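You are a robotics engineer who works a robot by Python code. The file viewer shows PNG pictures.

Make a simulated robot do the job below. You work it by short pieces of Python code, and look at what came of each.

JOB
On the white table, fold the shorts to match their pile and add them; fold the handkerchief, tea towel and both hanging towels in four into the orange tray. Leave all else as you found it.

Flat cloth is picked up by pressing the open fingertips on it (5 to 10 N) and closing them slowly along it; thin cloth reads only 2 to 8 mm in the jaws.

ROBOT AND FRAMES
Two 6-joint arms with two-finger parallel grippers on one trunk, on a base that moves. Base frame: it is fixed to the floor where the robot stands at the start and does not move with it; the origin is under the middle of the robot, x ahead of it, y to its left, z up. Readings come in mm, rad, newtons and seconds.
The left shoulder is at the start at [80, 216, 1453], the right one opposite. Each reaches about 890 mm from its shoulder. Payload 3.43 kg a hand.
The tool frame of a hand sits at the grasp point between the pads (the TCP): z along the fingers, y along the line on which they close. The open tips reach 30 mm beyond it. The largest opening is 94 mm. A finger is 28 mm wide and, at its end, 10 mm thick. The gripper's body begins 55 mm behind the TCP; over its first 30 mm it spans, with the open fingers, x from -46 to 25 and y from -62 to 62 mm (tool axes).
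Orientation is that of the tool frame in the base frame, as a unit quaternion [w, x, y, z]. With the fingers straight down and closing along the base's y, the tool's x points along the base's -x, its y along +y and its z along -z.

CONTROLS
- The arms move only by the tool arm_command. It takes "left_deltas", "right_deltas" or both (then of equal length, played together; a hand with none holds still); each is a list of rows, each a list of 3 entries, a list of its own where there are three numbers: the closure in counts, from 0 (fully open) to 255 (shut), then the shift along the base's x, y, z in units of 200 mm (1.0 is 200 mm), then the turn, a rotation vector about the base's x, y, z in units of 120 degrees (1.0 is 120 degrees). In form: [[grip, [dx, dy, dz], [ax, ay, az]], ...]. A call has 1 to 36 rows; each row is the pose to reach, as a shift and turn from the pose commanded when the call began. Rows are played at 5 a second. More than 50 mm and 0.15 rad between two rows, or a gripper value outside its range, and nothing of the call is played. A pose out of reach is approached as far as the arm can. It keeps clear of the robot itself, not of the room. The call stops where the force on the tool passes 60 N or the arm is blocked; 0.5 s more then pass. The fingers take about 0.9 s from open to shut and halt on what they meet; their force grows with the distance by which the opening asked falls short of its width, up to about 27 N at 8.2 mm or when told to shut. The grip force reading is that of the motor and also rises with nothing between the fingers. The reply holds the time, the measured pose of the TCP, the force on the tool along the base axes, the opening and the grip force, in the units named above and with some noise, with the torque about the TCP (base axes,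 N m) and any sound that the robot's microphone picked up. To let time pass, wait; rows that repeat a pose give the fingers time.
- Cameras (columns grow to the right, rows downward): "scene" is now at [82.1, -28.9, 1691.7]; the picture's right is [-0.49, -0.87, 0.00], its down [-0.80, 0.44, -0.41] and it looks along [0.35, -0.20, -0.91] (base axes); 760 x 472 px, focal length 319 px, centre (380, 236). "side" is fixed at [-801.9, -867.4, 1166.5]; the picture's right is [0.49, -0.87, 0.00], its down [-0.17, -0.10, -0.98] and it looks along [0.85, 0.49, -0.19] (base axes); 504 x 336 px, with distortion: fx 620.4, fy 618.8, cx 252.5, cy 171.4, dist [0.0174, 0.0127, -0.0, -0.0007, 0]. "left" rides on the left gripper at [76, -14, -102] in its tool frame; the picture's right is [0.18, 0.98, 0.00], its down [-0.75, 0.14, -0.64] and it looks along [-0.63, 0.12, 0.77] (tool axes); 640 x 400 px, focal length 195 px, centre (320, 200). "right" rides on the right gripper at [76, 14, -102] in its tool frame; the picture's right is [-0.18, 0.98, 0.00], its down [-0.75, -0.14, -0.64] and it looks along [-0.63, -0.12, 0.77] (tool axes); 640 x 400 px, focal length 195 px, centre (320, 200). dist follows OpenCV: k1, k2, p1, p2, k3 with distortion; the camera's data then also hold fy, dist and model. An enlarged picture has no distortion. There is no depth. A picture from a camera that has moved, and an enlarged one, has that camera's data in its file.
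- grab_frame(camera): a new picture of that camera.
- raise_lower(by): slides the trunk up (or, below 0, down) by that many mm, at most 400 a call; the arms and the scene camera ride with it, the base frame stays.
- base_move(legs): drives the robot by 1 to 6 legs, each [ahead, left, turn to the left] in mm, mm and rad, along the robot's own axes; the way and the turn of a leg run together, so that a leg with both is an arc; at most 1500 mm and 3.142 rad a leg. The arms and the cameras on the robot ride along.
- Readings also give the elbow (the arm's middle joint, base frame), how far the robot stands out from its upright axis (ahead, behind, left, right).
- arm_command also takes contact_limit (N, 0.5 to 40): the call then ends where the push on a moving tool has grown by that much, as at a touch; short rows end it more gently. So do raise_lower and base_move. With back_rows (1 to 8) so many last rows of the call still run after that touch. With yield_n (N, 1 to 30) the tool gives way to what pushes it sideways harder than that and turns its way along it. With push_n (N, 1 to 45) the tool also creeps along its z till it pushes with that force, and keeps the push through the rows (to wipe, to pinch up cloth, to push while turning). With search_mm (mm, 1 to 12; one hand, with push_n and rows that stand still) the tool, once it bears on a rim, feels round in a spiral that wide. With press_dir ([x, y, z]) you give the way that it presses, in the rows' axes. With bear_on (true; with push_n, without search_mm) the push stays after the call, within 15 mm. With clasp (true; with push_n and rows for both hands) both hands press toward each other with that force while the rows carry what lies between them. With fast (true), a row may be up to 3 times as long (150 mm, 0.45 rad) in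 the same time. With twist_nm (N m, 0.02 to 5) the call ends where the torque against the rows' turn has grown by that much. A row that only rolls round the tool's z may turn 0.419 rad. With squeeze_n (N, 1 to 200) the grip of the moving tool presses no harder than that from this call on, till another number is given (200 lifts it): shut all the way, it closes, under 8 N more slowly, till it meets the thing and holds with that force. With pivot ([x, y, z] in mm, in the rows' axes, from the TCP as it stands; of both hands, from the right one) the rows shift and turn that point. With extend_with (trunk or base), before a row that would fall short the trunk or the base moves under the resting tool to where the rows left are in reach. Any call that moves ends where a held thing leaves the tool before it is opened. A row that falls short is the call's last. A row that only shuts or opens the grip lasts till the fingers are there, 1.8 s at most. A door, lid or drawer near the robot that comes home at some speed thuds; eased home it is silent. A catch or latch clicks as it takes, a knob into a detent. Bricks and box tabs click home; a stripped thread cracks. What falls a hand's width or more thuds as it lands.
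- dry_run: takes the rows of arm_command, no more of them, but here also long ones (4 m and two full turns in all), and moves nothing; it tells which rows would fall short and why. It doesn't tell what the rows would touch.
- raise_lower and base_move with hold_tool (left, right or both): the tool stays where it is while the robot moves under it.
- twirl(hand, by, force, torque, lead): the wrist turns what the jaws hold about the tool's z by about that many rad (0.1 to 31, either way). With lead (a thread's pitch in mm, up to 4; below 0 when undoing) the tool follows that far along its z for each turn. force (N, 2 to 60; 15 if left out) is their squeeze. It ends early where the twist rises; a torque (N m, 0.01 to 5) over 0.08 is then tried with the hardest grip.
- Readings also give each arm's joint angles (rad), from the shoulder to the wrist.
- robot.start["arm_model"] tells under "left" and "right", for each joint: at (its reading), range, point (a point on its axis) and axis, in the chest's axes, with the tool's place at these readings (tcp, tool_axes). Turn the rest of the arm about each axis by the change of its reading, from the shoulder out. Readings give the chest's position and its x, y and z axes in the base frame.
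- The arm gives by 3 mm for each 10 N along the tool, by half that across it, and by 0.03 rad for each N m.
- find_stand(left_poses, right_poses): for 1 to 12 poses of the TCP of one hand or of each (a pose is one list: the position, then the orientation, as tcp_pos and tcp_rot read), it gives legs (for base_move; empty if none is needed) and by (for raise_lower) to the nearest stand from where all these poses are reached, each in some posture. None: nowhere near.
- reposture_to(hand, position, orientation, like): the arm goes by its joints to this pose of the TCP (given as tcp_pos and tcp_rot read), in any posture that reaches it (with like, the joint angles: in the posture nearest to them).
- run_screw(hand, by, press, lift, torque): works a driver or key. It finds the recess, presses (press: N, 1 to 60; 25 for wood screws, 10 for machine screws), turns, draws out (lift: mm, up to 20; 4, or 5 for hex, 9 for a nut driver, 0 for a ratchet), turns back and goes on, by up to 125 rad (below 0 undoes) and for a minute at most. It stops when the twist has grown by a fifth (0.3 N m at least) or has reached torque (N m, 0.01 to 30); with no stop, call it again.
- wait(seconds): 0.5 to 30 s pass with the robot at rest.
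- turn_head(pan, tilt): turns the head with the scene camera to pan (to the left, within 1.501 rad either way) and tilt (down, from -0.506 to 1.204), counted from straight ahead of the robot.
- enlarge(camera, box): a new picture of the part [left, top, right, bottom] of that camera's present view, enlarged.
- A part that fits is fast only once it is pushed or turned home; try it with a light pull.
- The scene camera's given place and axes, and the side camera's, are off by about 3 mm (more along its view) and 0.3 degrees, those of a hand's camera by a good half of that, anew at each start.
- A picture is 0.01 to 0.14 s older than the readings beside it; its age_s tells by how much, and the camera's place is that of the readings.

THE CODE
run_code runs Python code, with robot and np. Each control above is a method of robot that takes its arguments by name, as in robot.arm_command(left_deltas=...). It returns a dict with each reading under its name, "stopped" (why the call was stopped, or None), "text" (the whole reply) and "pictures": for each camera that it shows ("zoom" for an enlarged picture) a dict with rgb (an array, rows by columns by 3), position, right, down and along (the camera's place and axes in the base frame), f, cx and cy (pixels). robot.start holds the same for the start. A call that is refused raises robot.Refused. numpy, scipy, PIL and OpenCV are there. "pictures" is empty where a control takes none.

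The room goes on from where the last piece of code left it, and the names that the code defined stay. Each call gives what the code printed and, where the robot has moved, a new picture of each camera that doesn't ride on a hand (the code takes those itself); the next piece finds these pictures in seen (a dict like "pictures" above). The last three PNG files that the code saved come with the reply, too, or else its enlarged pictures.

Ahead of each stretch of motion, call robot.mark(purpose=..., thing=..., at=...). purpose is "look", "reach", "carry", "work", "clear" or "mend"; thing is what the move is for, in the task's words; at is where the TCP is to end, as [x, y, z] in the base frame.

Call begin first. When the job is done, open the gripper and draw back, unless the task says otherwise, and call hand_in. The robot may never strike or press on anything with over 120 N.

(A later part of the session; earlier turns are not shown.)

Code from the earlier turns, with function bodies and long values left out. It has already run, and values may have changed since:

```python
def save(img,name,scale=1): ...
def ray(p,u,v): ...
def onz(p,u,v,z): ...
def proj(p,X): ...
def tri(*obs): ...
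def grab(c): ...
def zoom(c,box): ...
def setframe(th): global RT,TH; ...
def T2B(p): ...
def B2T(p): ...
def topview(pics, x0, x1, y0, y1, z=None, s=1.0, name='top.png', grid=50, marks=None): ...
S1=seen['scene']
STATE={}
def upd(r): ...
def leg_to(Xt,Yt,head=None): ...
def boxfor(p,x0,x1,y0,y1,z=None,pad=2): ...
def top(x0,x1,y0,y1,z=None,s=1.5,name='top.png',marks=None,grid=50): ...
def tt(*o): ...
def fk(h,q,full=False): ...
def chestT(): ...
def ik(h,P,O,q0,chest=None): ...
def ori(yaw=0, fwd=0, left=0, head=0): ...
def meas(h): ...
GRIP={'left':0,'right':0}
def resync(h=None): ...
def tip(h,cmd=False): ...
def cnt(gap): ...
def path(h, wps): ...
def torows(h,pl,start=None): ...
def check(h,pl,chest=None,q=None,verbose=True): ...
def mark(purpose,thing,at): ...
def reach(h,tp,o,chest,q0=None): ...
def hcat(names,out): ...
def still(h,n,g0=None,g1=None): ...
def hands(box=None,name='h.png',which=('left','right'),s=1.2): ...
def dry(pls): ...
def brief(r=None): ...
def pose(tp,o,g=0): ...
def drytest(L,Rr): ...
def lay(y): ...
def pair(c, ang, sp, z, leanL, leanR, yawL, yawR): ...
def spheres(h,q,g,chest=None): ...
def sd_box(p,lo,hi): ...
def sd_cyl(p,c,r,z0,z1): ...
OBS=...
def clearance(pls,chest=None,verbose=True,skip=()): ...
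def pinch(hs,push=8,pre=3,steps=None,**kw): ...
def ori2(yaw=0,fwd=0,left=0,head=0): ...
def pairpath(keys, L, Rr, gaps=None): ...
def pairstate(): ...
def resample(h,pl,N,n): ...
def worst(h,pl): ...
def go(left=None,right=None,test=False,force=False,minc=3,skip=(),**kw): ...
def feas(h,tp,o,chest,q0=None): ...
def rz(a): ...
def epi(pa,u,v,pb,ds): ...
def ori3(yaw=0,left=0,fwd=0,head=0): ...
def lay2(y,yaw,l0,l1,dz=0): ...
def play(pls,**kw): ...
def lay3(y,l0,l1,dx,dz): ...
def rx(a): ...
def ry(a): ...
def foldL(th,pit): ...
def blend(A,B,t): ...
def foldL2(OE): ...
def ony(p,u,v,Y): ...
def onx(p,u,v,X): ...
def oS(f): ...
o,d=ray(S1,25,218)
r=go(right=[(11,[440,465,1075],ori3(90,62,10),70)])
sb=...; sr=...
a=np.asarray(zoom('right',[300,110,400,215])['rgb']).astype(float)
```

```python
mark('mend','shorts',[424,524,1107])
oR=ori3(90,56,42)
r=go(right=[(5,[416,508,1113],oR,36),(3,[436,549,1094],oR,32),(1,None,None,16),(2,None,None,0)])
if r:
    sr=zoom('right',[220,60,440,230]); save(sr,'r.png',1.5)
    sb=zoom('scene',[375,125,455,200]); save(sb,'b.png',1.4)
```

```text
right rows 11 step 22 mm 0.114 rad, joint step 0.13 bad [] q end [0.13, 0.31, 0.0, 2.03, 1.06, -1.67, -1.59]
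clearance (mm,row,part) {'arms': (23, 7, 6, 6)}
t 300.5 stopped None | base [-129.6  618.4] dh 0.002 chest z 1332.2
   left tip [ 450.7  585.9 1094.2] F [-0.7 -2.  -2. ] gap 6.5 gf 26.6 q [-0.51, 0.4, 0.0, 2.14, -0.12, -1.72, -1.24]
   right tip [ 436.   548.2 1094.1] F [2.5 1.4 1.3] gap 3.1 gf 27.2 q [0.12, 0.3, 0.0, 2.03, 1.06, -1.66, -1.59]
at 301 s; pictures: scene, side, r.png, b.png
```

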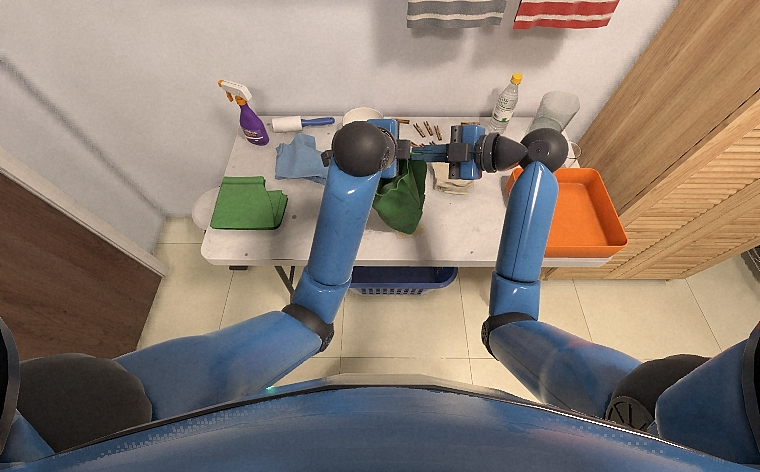

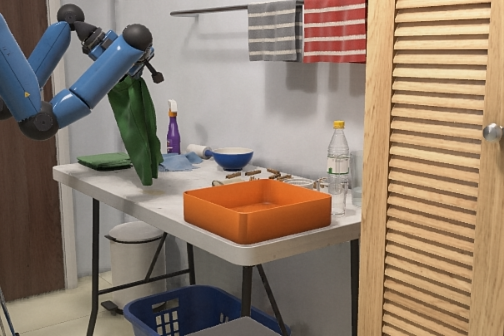

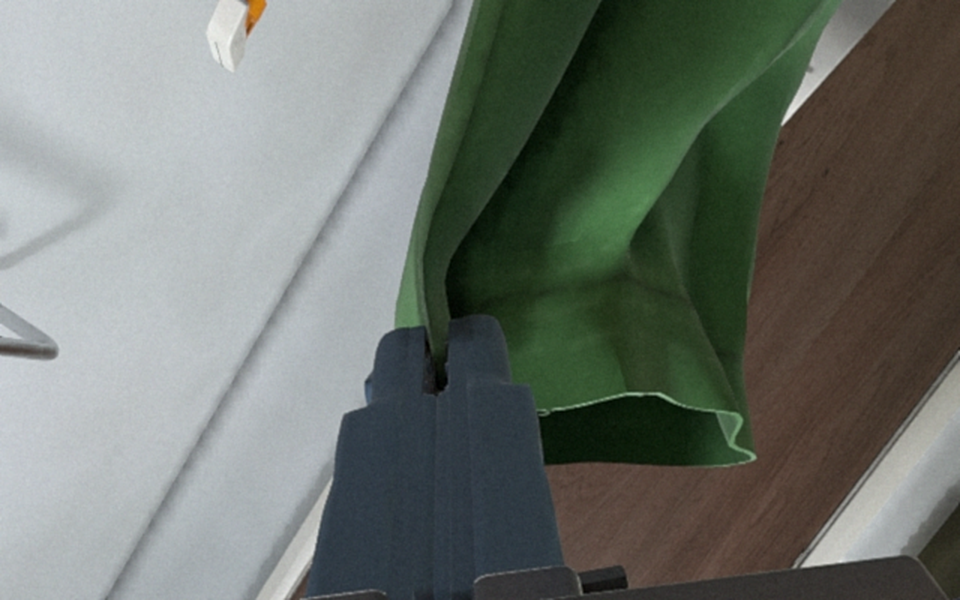

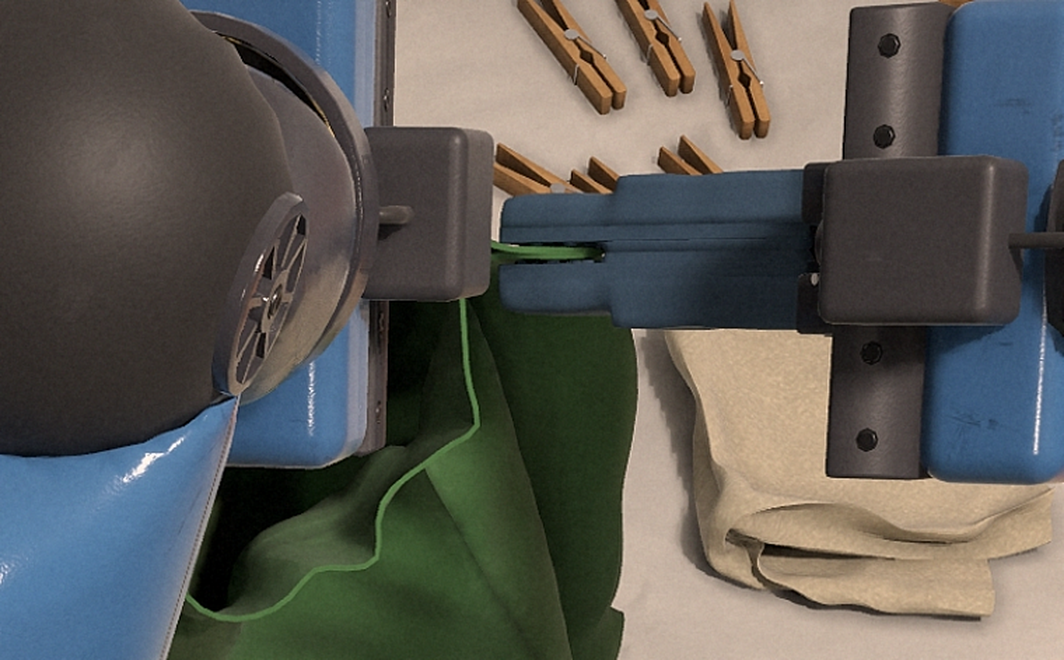

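```python
import inspect
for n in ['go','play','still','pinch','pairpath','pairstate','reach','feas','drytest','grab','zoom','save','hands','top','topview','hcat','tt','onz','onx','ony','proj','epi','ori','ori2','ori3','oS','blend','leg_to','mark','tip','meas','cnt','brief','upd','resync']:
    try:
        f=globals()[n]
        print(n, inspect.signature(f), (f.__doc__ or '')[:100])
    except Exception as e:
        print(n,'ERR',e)
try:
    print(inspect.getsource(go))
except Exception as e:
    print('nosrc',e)
print(OBS)
print(tip('left'),tip('right'),GRIP)
ps=grab('scene'); pd=grab('side'); pl=grab('left'); pr=grab('right')
save(ps,'s.png',1.5); save(pd,'d.png',2)
```

```text
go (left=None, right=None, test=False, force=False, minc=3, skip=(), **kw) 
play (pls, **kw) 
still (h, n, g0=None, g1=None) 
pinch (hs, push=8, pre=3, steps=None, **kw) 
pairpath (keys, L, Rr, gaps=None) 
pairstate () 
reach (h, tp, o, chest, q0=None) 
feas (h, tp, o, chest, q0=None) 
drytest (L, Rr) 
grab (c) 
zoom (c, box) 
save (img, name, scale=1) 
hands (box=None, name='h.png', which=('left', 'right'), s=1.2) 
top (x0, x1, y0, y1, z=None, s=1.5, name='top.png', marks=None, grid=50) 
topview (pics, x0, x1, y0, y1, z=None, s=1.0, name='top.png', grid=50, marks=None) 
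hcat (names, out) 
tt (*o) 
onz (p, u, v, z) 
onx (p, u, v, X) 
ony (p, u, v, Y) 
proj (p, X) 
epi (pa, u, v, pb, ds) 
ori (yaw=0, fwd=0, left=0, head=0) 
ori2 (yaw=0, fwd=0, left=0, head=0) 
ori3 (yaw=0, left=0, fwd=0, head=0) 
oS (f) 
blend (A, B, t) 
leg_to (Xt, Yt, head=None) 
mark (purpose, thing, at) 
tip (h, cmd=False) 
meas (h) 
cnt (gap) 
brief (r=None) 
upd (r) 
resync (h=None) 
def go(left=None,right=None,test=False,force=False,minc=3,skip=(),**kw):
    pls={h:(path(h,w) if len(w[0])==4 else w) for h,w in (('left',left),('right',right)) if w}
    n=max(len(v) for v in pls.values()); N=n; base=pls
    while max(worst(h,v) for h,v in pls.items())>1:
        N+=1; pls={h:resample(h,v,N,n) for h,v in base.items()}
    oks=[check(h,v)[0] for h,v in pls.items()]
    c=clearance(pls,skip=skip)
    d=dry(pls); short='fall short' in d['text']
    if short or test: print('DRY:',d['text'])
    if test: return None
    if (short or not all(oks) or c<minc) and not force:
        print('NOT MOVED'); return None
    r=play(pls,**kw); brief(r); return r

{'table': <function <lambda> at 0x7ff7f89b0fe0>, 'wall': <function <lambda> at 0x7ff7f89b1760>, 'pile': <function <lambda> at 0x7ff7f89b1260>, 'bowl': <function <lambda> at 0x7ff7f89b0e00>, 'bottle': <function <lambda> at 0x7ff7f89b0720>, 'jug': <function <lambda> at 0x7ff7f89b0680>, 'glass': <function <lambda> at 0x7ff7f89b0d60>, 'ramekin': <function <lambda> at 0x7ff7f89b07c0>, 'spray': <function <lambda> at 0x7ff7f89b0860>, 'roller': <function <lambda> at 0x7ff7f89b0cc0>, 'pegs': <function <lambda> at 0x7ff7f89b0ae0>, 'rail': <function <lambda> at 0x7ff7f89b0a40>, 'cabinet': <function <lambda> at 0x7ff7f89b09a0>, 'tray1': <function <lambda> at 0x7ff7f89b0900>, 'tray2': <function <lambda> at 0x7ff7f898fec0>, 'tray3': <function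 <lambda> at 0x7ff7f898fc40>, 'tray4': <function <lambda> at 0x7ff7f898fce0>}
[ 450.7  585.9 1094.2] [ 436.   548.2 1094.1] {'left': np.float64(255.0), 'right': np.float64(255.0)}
at 302 s; pictures: s.png, d.png
```

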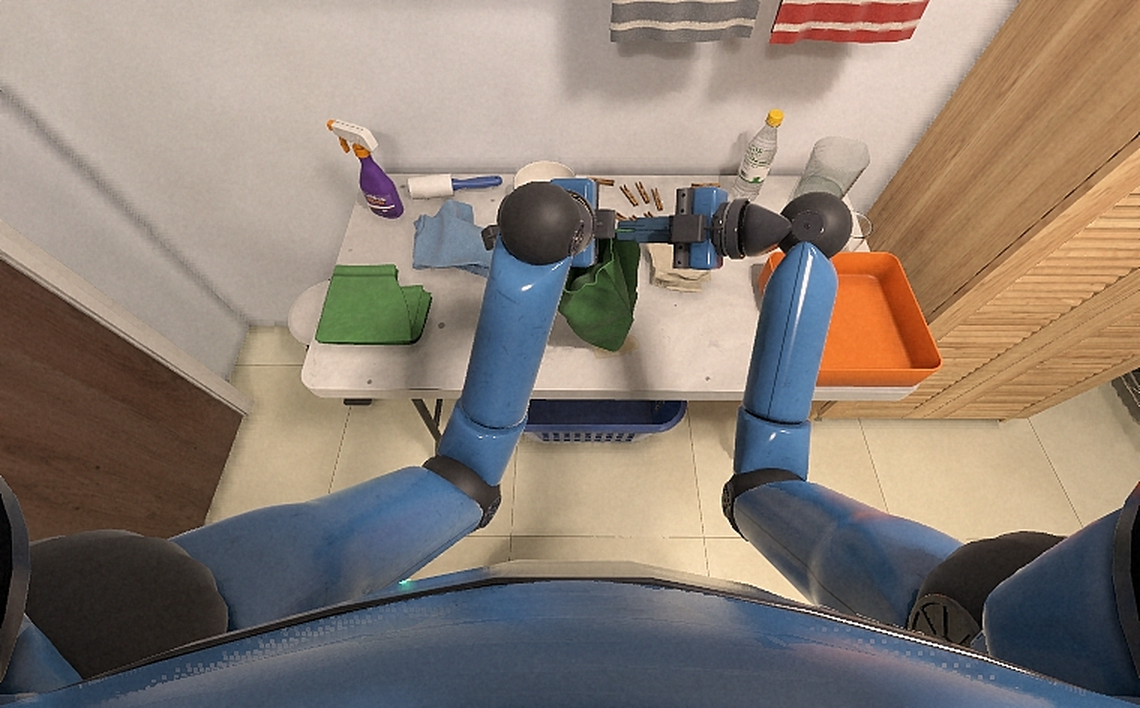

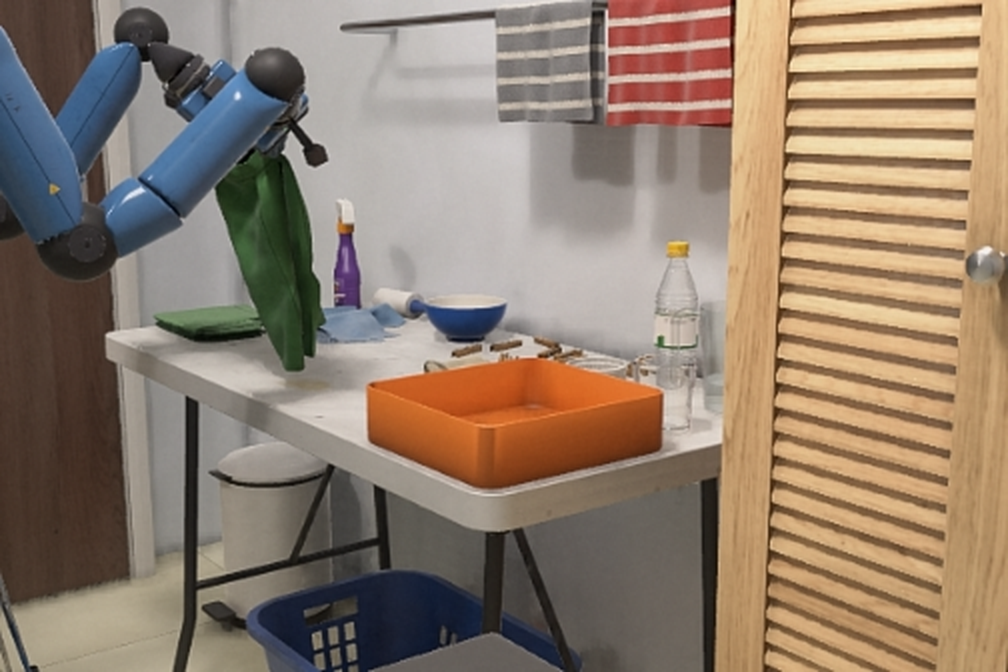

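```python
hands()
```

```text
at 302 s; pictures: h.png
```

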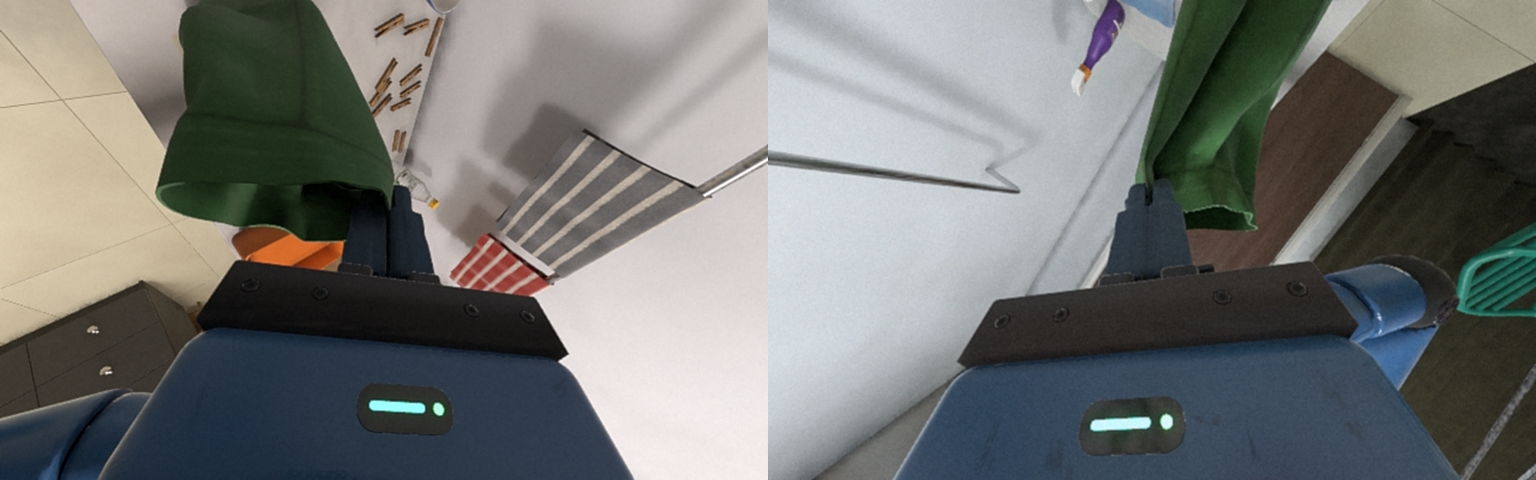

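```python
np.set_printoptions(precision=2,suppress=True)
for h in ('left','right'):
    print(h,meas(h)[1].T, STATE[h+'_joint angles'])
print(STATE['chest position'])
print({h:[j['range'] for j in robot.start['arm_model'][h]['joints']] if 'joints' in robot.start['arm_model'][h] else robot.start['arm_model'][h] for h in ('left',)})
```

```text
left [[ 0.19  0.97 -0.17]
 [ 0.7  -0.01  0.71]
 [ 0.69 -0.25 -0.68]] [-0.51, 0.405, 0.0, 2.136, -0.115, -1.723, -1.243]
right [[ 0.55 -0.56 -0.62]
 [-0.74  0.01 -0.67]
 [ 0.38  0.83 -0.41]] [0.124, 0.305, 0.0, 2.032, 1.059, -1.66, -1.588]
[125.8, 620.3, 1332.2]
{'left': {'at': [-0.47002, 0.19618, 0.0, 1.5317, 0.00017, -1.7284, 0.47019], 'range': [[-1.8675, 1.8675], [-1.15192, 2.16421], [0.0, 0.0], [0.03491, 2.56563], [-2.86234, 2.86234], [-2.00713, 2.00713], [-3.00197, 3.00197]], 'point': [[79.7, 215.7, 102.1], [79.8, 215.7, 0.2], [98.7, 206.1, -106.4], [175.2, 167.3, -348.0], [269.8, 119.2, -368.7], [460.0, 22.6, -334.9], [459.9, 22.6, -404.9]], 'axis': [[-0.0002, 0.0001, 1.0], [-0.4529, -0.8916, 0.0], [0.0, 0.0, 0.0], [-0.4529, -0.8916, 0.0], [-0.8806, 0.4473, -0.1565], [-0.4529, -0.8915, 0.0002], [0.0004, 0.0, 1.0]], 'slides': [False, False, False, False, False, False, False], 'tcp': [459.9, 22.6, -539.9], 'tool_axes': [[-1.0, -0.0001, 0.0004], [-0.0001, 1.0, 0.0], [-0.0004, 0.0, -1.0]]}}
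at 302 s; pictures: none, as the robot has not moved
```

```python
print(chestT())
c0=chestT(); c1=c0+[170,84,120]; c2=c0+[0,0,120]
for name,c,X,Y in (('now',c0,436,548),('up',c2,436,548),('fwd',c1,606,632)):
    print(name)
    for z in (1190,):
        print('  R',reach('right',(X,Y,z),ori3(90,56,42),c,STATE['right_joint angles']), reach('right',(X,Y,z),ori3(90,56,20),c,STATE['right_joint angles']),reach('right',(X,Y,z),ori3(90,40,20),c,STATE['right_joint angles']))
    for lean in (-60,-80,-95):
        for fwd,head in ((0,0),(20,0),(0,20),(20,20)):
            print('  L',lean,fwd,head,reach('left',(X,Y+70,950),ori3(-90,lean,fwd,head),c,STATE['left_joint angles']),reach('left',(X,Y+170,950),ori3(-90,lean,fwd,head),c,STATE['left_joint angles'])[1:])
```

```text
[-128.65  619.71 1332.2 ]
now
  R ([0.13, 0.5, 0.0, 2.11, 1.1, -1.8, -1.35], 0, np.float64(0.0)) ([0.12, 0.63, 0.0, 1.95, 1.17, -1.98, -1.02], 0, np.float64(0.0)) ([0.06, 0.62, 0.0, 2.09, 0.95, -1.99, -1.0], 4, np.float64(0.18))
  L -60 0 0 ([-0.03, 0.39, 0.0, 1.48, 1.06, -1.69, -1.3], 0, np.float64(0.0)) (0, np.float64(0.0))
  L -60 20 0 ([-0.03, 0.27, 0.0, 1.63, 1.04, -1.54, -1.57], 0, np.float64(0.0)) (0, np.float64(0.0))
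  L -60 0 20 ([-0.06, 0.2, 0.0, 1.75, 0.93, -1.43, -1.03], 0, np.float64(0.0)) (0, np.float64(0.0))
  L -60 20 20 ([-0.11, 0.1, 0.0, 1.86, 0.84, -1.25, -1.29], 0, np.float64(0.0)) (0, np.float64(0.0))
  L -80 0 0 ([0.03, 0.37, 0.0, 1.26, 1.4, -1.61, -1.51], 0, np.float64(0.0)) (0, np.float64(0.0))
  L -80 20 0 ([0.03, 0.33, 0.0, 1.32, 1.4, -1.55, -1.85], 0, np.float64(0.0)) (0, np.float64(0.0))
  L -80 0 20 ([0.0, 0.14, 0.0, 1.59, 1.33, -1.26, -1.35], 0, np.float64(0.0)) (0, np.float64(0.0))
  L -80 20 20 ([-0.01, 0.1, 0.0, 1.63, 1.33, -1.19, -1.69], 0, np.float64(0.0)) (0, np.float64(0.0))
  L -95 0 0 ([0.03, 0.41, 0.0, 1.01, 1.65, -1.62, -1.72], 0, np.float64(0.0)) (0, np.float64(0.0))
  L -95 20 0 ([0.03, 0.43, 0.0, 0.98, 1.64, -1.65, -2.08], 0, np.float64(0.0)) (0, np.float64(0.0))
  L -95 0 20 ([0.01, 0.15, 0.0, 1.39, 1.68, -1.23, -1.64], 0, np.float64(0.0)) (0, np.float64(0.0))
  L -95 20 20 ([0.01, 0.16, 0.0, 1.36, 1.67, -1.27, -1.99], 0, np.float64(0.0)) (0, np.float64(0.0))
up
  R ([0.13, 0.27, 0.0, 1.99, 1.06, -1.63, -1.65], 0, np.float64(0.0)) ([0.12, 0.41, 0.0, 1.87, 1.07, -1.85, -1.31], 0, np.float64(0.0)) ([0.02, 0.45, 0.0, 1.99, 0.78, -1.97, -1.23], 0, np.float64(0.0))
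  L -60 0 0 ([-0.03, 0.39, 0.0, 1.1, 1.05, -1.5, -1.63], 0, np.float64(0.0)) (0, np.float64(0.0))
  L -60 20 0 ([-0.03, 0.26, 0.0, 1.26, 1.08, -1.35, -1.9], 0, np.float64(0.0)) (0, np.float64(0.0))
  L -60 0 20 ([-0.06, 0.17, 0.0, 1.41, 1.01, -1.22, -1.35], 0, np.float64(0.0)) (0, np.float64(0.0))
  L -60 20 20 ([-0.11, 0.07, 0.0, 1.52, 0.98, -1.02, -1.61], 0, np.float64(0.0)) (0, np.float64(0.0))
  L -80 0 0 ([0.03, 0.52, 0.0, 0.63, 1.4, -1.53, -2.0], 0, np.float64(0.0)) (0, np.float64(0.0))
  L -80 20 0 ([0.03, 0.45, 0.0, 0.73, 1.43, -1.48, -2.3], 0, np.float64(0.0)) (0, np.float64(0.0))
  L -80 0 20 ([0.0, 0.2, 0.0, 1.13, 1.48, -1.19, -1.77], 0, np.float64(0.0)) (0, np.float64(0.0))
  L -80 20 20 ([-0.01, 0.16, 0.0, 1.17, 1.5, -1.13, -2.12], 0, np.float64(0.0)) (0, np.float64(0.0))
  L -95 0 0 ([0.04, 0.65, 0.0, 0.22, 1.6, -1.54, -2.27], 6, np.float64(0.12)) (8, np.float64(0.15))
  L -95 20 0 ([0.04, 0.65, 0.0, 0.22, 1.58, -1.54, -2.62], 6, np.float64(0.13)) (8, np.float64(0.17))
  L -95 0 20 ([0.01, 0.32, 0.0, 0.73, 1.82, -1.32, -2.14], 0, np.float64(0.0)) (0, np.float64(0.0))
  L -95 20 20 ([0.01, 0.34, 0.0, 0.7, 1.8, -1.35, -2.49], 0, np.float64(0.0)) (0, np.float64(0.0))
fwd
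  R ([0.13, 0.27, 0.0, 1.99, 1.06, -1.63, -1.65], 0, np.float64(0.0)) ([0.12, 0.41, 0.0, 1.87, 1.07, -1.85, -1.31], 0, np.float64(0.0)) ([0.02, 0.45, 0.0, 1.99, 0.78, -1.97, -1.23], 0, np.float64(0.0))
  L -60 0 0 ([-0.03, 0.39, 0.0, 1.1, 1.05, -1.5, -1.63], 0, np.float64(0.0)) (0, np.float64(0.0))
  L -60 20 0 ([-0.03, 0.26, 0.0, 1.26, 1.08, -1.35, -1.9], 0, np.float64(0.0)) (0, np.float64(0.0))
  L -60 0 20 ([-0.06, 0.17, 0.0, 1.41, 1.01, -1.22, -1.35], 0, np.float64(0.0)) (0, np.float64(0.0))
  L -60 20 20 ([-0.11, 0.07, 0.0, 1.52, 0.98, -1.02, -1.61], 0, np.float64(0.0)) (0, np.float64(0.0))
  L -80 0 0 ([0.03, 0.52, 0.0, 0.63, 1.4, -1.53, -2.0], 0, np.float64(0.0)) (0, np.float64(0.0))
  L -80 20 0 ([0.03, 0.45, 0.0, 0.73, 1.43, -1.48, -2.3], 0, np.float64(0.0)) (0, np.float64(0.0))
  L -80 0 20 ([0.0, 0.2, 0.0, 1.13, 1.48, -1.19, -1.77], 0, np.float64(0.0)) (0, np.float64(0.0))
  L -80 20 20 ([-0.01, 0.16, 0.0, 1.17, 1.5, -1.13, -2.12], 0, np.float64(0.0)) (0, np.float64(0.0))
  L -95 0 0 ([0.04, 0.65, 0.0, 0.22, 1.6, -1.54, -2.27], 6, np.float64(0.12)) (8, np.float64(0.15))
  L -95 20 0 ([0.04, 0.65, 0.0, 0.22, 1.58, -1.54, -2.62], 6, np.float64(0.13)) (8, np.float64(0.17))
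  L -95 0 20 ([0.01, 0.32, 0.0, 0.73, 1.82, -1.32, -2.14], 0, np.float64(0.0)) (0, np.float64(0.0))
  L -95 20 20 ([0.01, 0.34, 0.0, 0.7, 1.8, -1.35, -2.49], 0, np.float64(0.0)) (0, np.float64(0.0))
at 302 s; pictures: none, as the robot has not moved
```

```python
oL=meas('left')[1]; tL=tip('left'); zl=oL[:,2]
oP=ori3(-90,-75,5)
L=[(3,tL,oL,22),(3,tL-45*zl+[0,8,0],oL,26),(4,(385,680,1100),blend(oL,oP,.35),45),(6,(420,755,965),oP,70)]
Rr=[(6,None,None,None),(8,(455,548,1195),ori3(90,56,36),None)]
mark('reach','shorts',(420,755,965))
r=go(left=L,right=Rr)
if r:
    robot.wait(seconds=1.0)
    pl=grab('left'); save(pl,'l.png',1.6)
    pd=zoom('side',[40,0,260,220]); save(pd,'d.png',1)
```

```text
left rows 16 step 39 mm 0.135 rad, joint step 0.27 bad [] q end [0.31, 0.37, 0.0, 1.37, 1.35, -1.89, -1.56]
right rows 14 step 20 mm 0.013 rad, joint step 0.05 bad [] q end [0.12, 0.59, 0.0, 2.0, 1.11, -1.84, -1.28]
clearance (mm,row,part) {'arms': (22, 0, 6, 6)}
t 306.1 stopped None | base [-129.62  618.43] dh 0.002 chest z 1332.2
   left tip [419.53 755.53 965.57] F [ 1.55 -1.08 -3.8 ] gap 69.8 gf 0.1 q [0.31, 0.38, 0.0, 1.37, 1.35, -1.89, -1.56]
   right tip [ 454.41  547.95 1195.11] F [ 1.21  0.74 -3.2 ] gap 3.1 gf 27.3 q [0.12, 0.58, 0.0, 2.0, 1.11, -1.84, -1.28]
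at 308 s; pictures: scene, side, l.png, d.png
```

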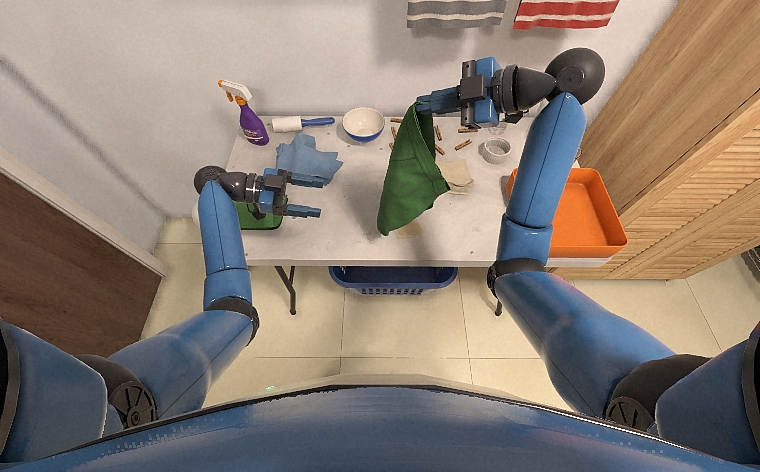

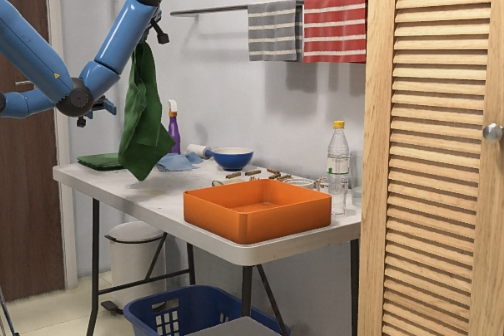

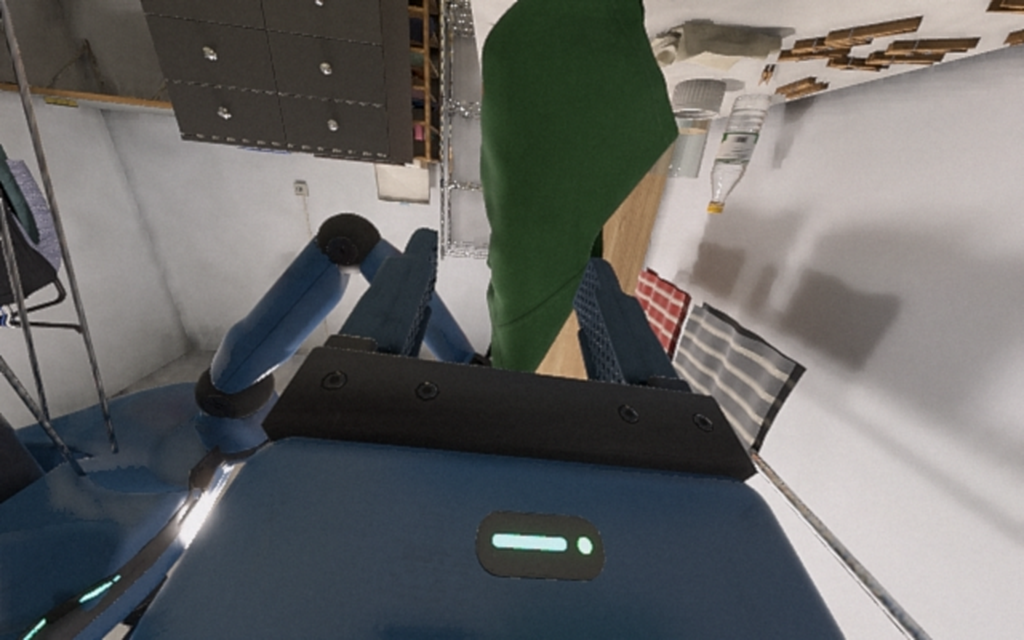

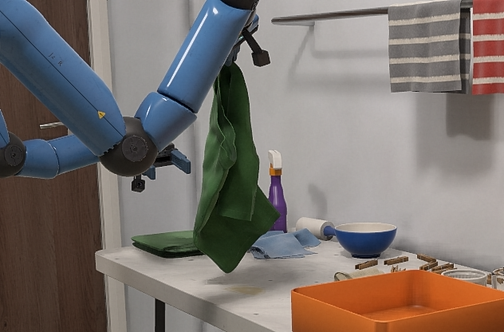

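```python
def bright(p,g=0.6,k=1.0):
    a=np.asarray(p['rgb'] if isinstance(p,dict) else p).astype(float)/255
    return (np.clip(k*a**g,0,1)*255).astype(np.uint8)
zs=zoom('scene',[340,90,500,250]); save(bright(zs),'s.png',1.6)
zd=zoom('side',[90,30,200,190]); save(bright(zd),'d.png',2.2)
zr=grab('right'); save(bright(zr),'r.png',1.6)
print(zs['rgb'].shape,zd['rgb'].shape)
```

```text
(472, 760, 3) (332, 504, 3)
at 312 s; pictures: s.png, d.png, r.png
```

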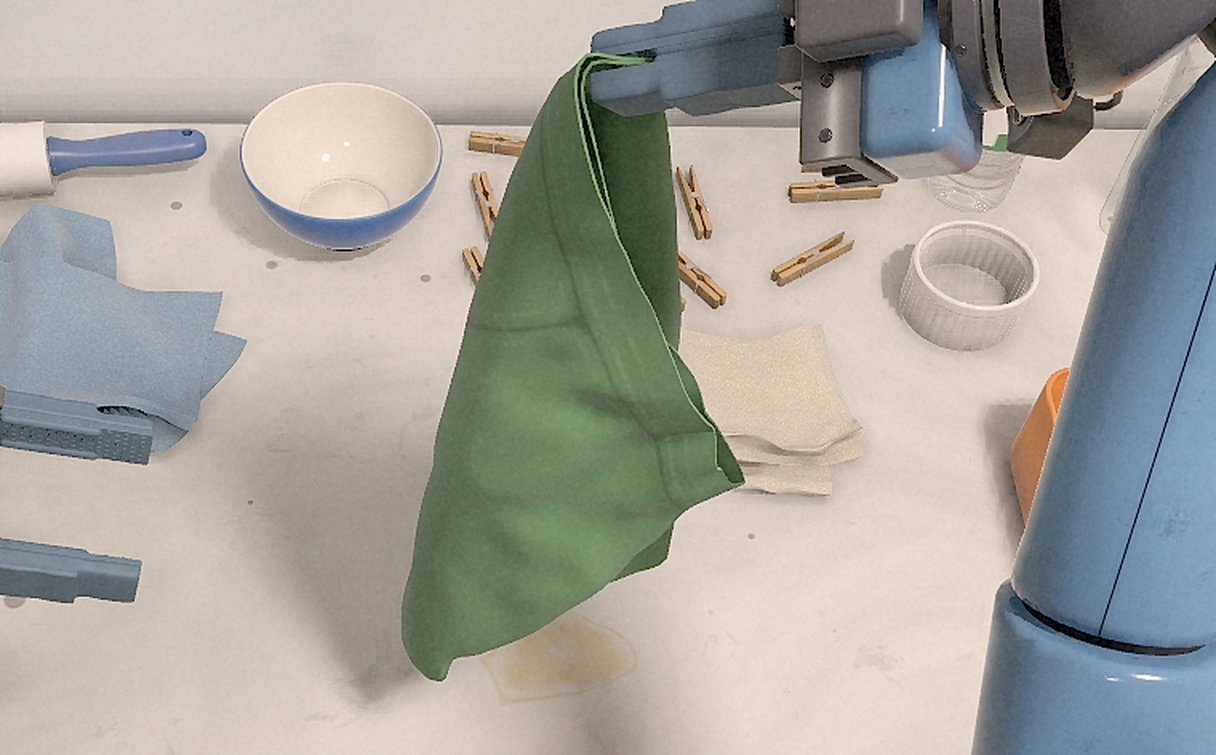

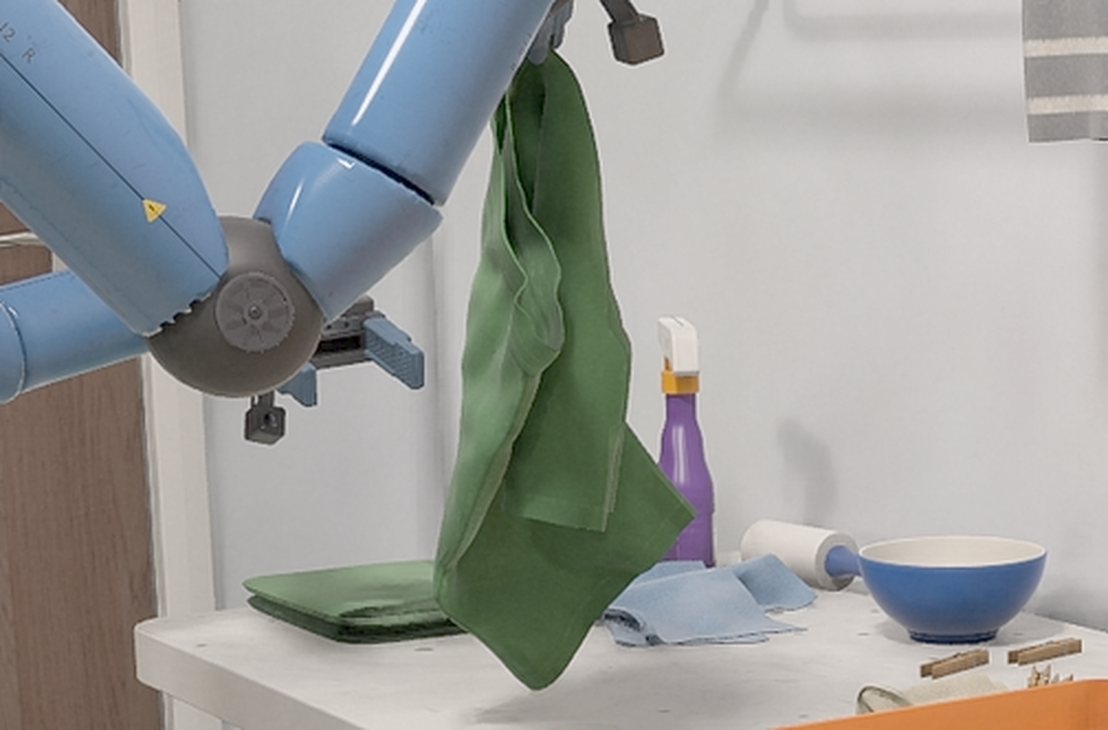

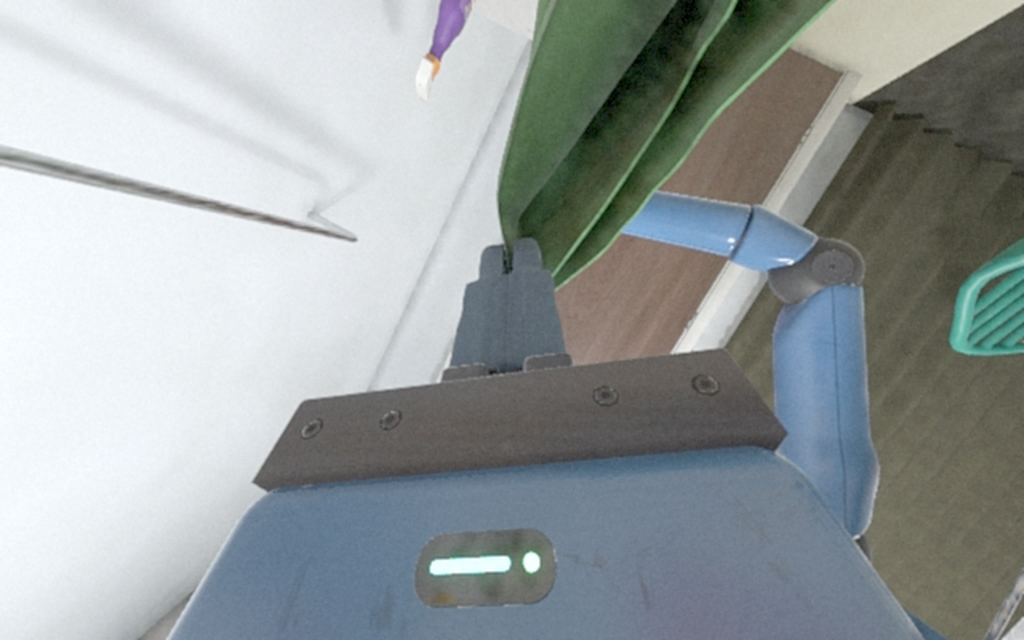

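```python
zs2=zoom('scene',[405,150,465,215]); save(bright(zs2),'s.png',1.6)
zd2=zoom('side',[125,70,175,125]); save(bright(zd2),'d.png',2.2)
print(tt((zs,745/1.6,483/1.6),(zd,545/2.2,372/2.2)))
print(tt((zs,715/1.6,432/1.6),(zd,515/2.2,305/2.2)))
print(tt((zs,440/1.6,680/1.6),(zd,442/2.2,605/2.2)))
print(tt((zs,665/1.6,562/1.6),(zd,605/2.2,530/2.2)))
```

```text
(array([413.37, 461.7 , 993.61]), [1.5, 1.5])
(array([ 407.98,  484.57, 1035.16]), [3.8, 3.8])
(array([403.44, 606.36, 825.85]), [0.9, 0.9])
(array([452.8 , 478.69, 883.77]), [7.1, 7.1])
at 312 s; pictures: s.png, d.png
```

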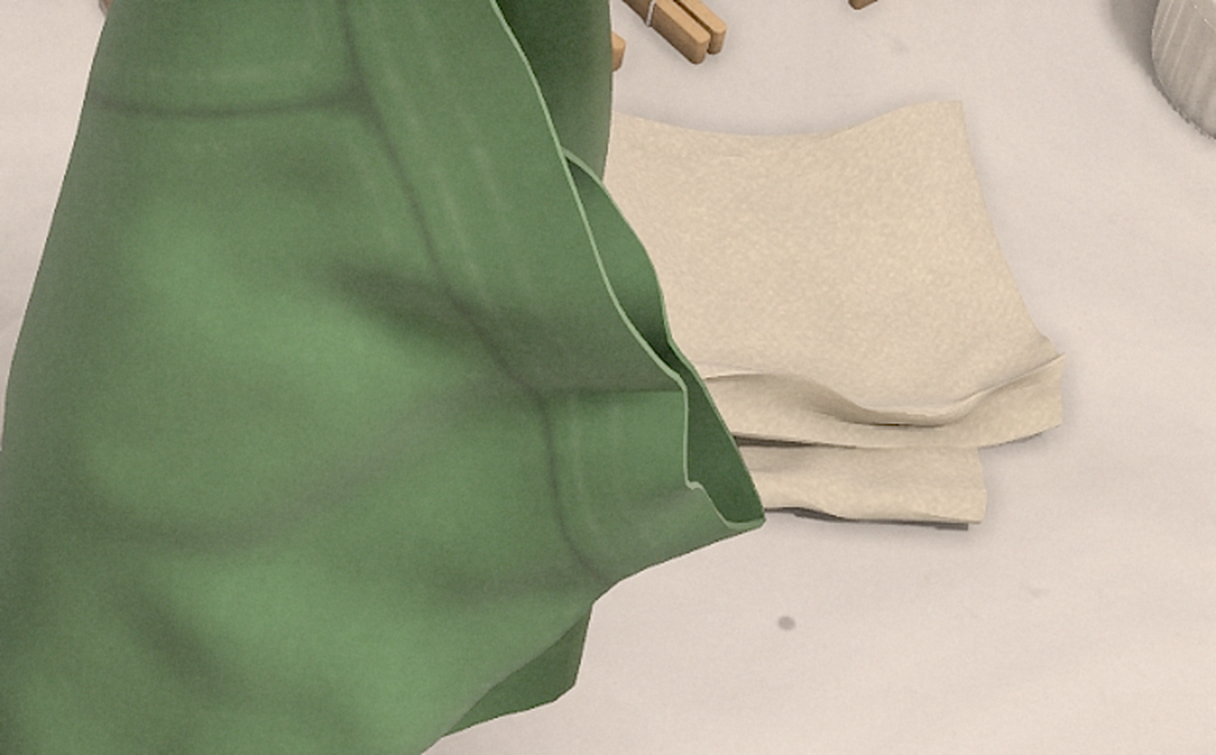

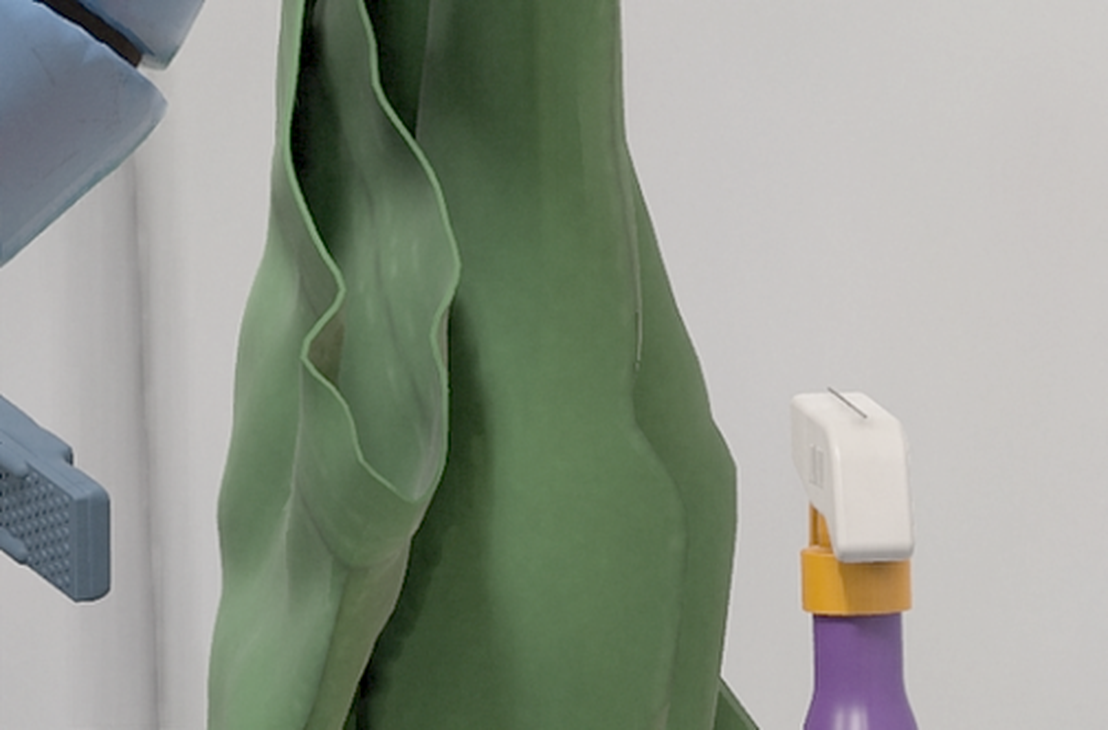

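```python
print(tt((zs2,758/1.6,525/1.6),(zd2,415/2.2,500/2.2)))
c=chestT()
for tp in ((520,548,1195),(560,520,1195),(600,500,1195)):
  for lean,fwd,head in ((56,36,-70),(56,36,-90),(56,36,-110),(40,36,-70),(40,36,-90),(30,40,-60),(30,45,-75),(40,50,-80)):
    print(tp,lean,fwd,head,reach('right',tp,ori3(90,lean,fwd,head),c,STATE['right_joint angles']))
```

```text
(array([ 402.28,  466.02, 1002.74]), [1.7, 1.7])
(520, 548, 1195) 56 36 -70 ([-0.4, 0.52, 0.0, 2.15, -0.38, -1.6, -0.53], 0, np.float64(0.0))
(520, 548, 1195) 56 36 -90 ([-0.53, 0.59, 0.0, 1.98, -0.79, -1.66, -0.28], 0, np.float64(0.0))
(520, 548, 1195) 56 36 -110 ([-0.6, 0.72, 0.0, 1.72, -1.09, -1.78, -0.02], 0, np.float64(0.0))
(520, 548, 1195) 40 36 -70 ([-0.46, 0.68, 0.0, 1.99, -0.57, -1.86, -0.53], 0, np.float64(0.0))
(520, 548, 1195) 40 36 -90 ([-0.54, 0.77, 0.0, 1.78, -0.86, -1.91, -0.28], 0, np.float64(0.0))
(520, 548, 1195) 30 40 -60 ([-0.46, 0.73, 0.0, 1.94, -0.59, -1.92, -0.68], 0, np.float64(0.0))
(520, 548, 1195) 30 45 -75 ([-0.54, 0.77, 0.0, 1.77, -0.88, -1.91, -0.52], 0, np.float64(0.0))
(520, 548, 1195) 40 50 -80 ([-0.57, 0.68, 0.0, 1.85, -0.93, -1.76, -0.51], 0, np.float64(0.0))
(560, 520, 1195) 56 36 -70 ([-0.3, 0.56, 0.0, 2.05, -0.29, -1.53, -0.56], 0, np.float64(0.0))
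(560, 520, 1195) 56 36 -90 ([-0.44, 0.63, 0.0, 1.9, -0.71, -1.59, -0.29], 0, np.float64(0.0))
(560, 520, 1195) 56 36 -110 ([-0.51, 0.76, 0.0, 1.64, -1.02, -1.71, -0.01], 0, np.float64(0.0))
(560, 520, 1195) 40 36 -70 ([-0.36, 0.72, 0.0, 1.89, -0.49, -1.78, -0.54], 0, np.float64(0.0))
(560, 520, 1195) 40 36 -90 ([-0.45, 0.81, 0.0, 1.69, -0.79, -1.84, -0.27], 0, np.float64(0.0))
(560, 520, 1195) 30 40 -60 ([-0.37, 0.77, 0.0, 1.83, -0.51, -1.85, -0.69], 0, np.float64(0.0))
(560, 520, 1195) 30 45 -75 ([-0.46, 0.81, 0.0, 1.68, -0.81, -1.83, -0.52], 0, np.float64(0.0))
(560, 520, 1195) 40 50 -80 ([-0.48, 0.72, 0.0, 1.76, -0.86, -1.69, -0.51], 0, np.float64(0.0))
(600, 500, 1195) 56 36 -70 ([-0.23, 0.62, 0.0, 1.92, -0.23, -1.46, -0.58], 0, np.float64(0.0))
(600, 500, 1195) 56 36 -90 ([-0.36, 0.69, 0.0, 1.78, -0.65, -1.51, -0.28], 0, np.float64(0.0))
(600, 500, 1195) 56 36 -110 ([-0.45, 0.81, 0.0, 1.51, -0.97, -1.63, 0.02], 0, np.float64(0.0))
(600, 500, 1195) 40 36 -70 ([-0.3, 0.78, 0.0, 1.76, -0.43, -1.7, -0.54], 0, np.float64(0.0))
(600, 500, 1195) 40 36 -90 ([-0.39, 0.87, 0.0, 1.56, -0.73, -1.76, -0.25], 0, np.float64(0.0))
(600, 500, 1195) 30 40 -60 ([-0.3, 0.82, 0.0, 1.7, -0.46, -1.76, -0.69], 0, np.float64(0.0))
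(600, 500, 1195) 30 45 -75 ([-0.39, 0.87, 0.0, 1.55, -0.75, -1.75, -0.5], 0, np.float64(0.0))
(600, 500, 1195) 40 50 -80 ([-0.41, 0.77, 0.0, 1.64, -0.8, -1.61, -0.49], 0, np.float64(0.0))
at 312 s; pictures: none, as the robot has not moved
```

```python
oB=ori(0,75,0,-12)
L=[(5,(405,750,975),blend(meas('left')[1],oB,.3),70),(11,(430,640,1022),oB,62)]
Rr=[(16,(600,560,1200),ori3(90,56,36,-92),None)]
mark('reach','shorts',(430,640,1022))
r=go(left=L,right=Rr)
if r:
    robot.wait(seconds=1.0)
    pl=grab('left'); save(bright(pl),'l.png',1.6)
    zd=zoom('side',[110,20,250,190]); save(bright(zd),'d.png',2)
    zs=zoom('scene',[300,40,480,230]); save(bright(zs),'s.png',1.4)
```

```text
left rows 16 step 20 mm 0.087 rad, joint step 0.30 bad [] q end [-0.52, -0.11, 0.0, 2.16, -0.43, -0.8, 0.39]
right rows 16 step 11 mm 0.100 rad, joint step 0.13 bad [] q end [-0.48, 0.76, 0.0, 1.65, -0.77, -1.54, -0.17]
clearance (mm,row,part) {'arms': (51, 15, 2, 0)}
t 316.1 stopped None | base [-129.66  618.52] dh 0.002 chest z 1332.2
   left tip [ 430.55  639.71 1021.51] F [ 2.67 -0.38 -2.  ] gap 60.7 gf 0.0 q [-0.53, -0.1, 0.0, 2.16, -0.44, -0.81, 0.4]
   right tip [ 599.76  560.93 1200.45] F [-1.54 -0.22 -3.9 ] gap 2.9 gf 26.7 q [-0.48, 0.76, 0.0, 1.65, -0.76, -1.54, -0.17]
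at 318 s; pictures: scene, side, l.png, d.png, s.png
```

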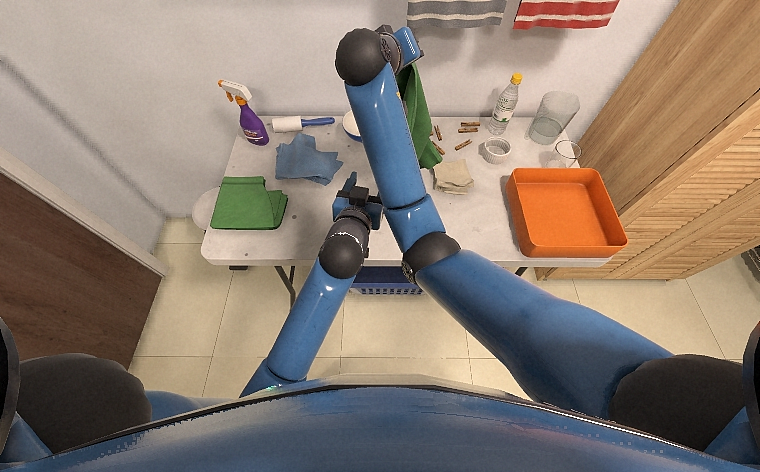

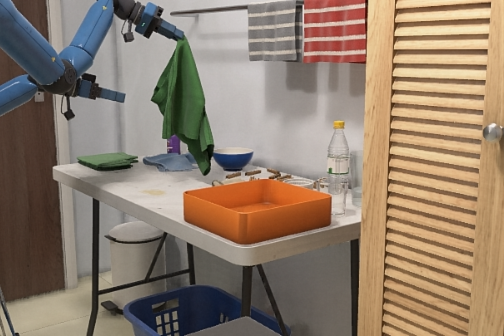

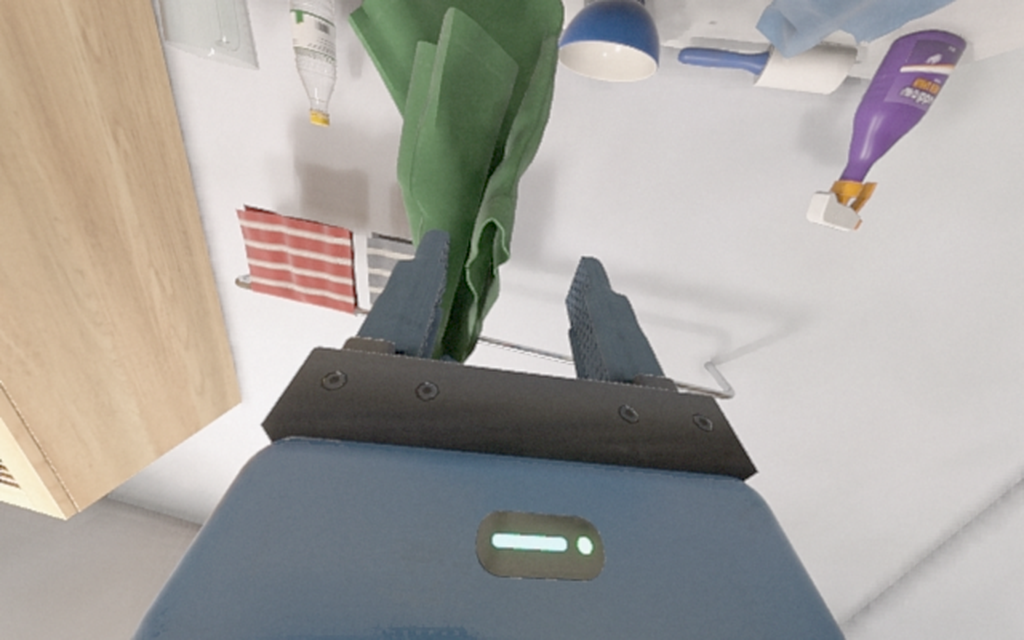

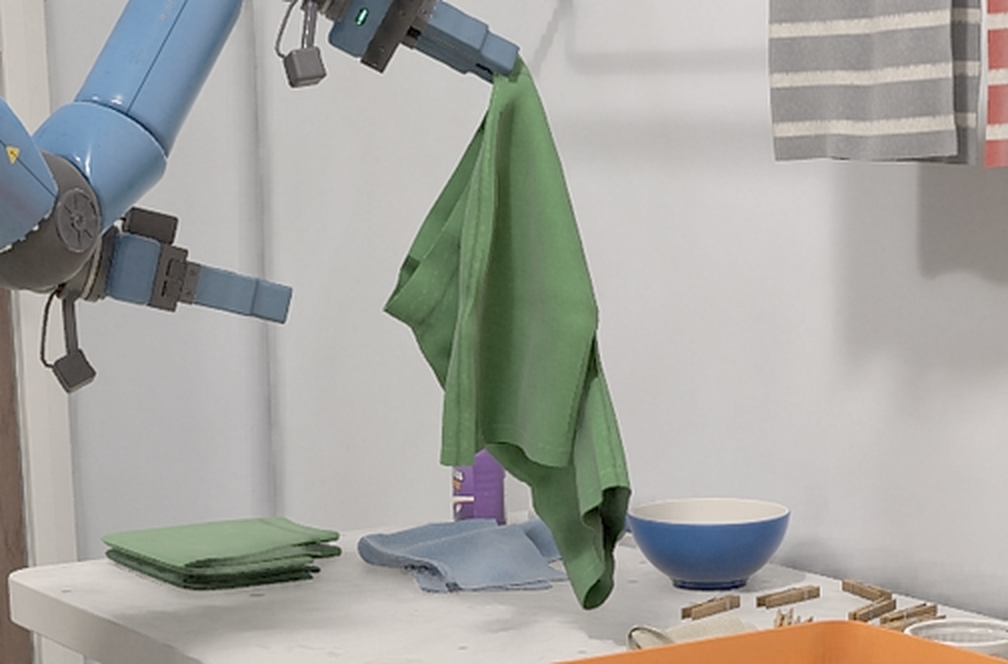

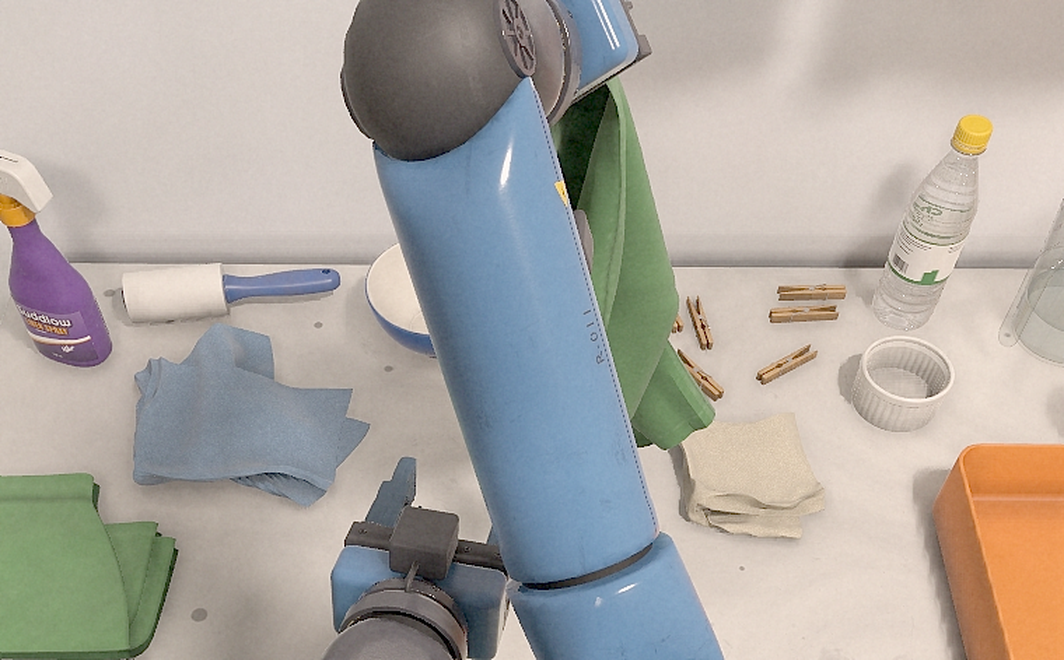

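```python
zl=zoom('left',[265,100,345,180]); save(bright(zl),'l.png',1.8)
zd=zoom('side',[135,70,185,125]); save(bright(zd),'d.png',2)
print(zl['rgb'].shape)
```

```text
(400, 640, 3)
at 321 s; pictures: l.png, d.png
```

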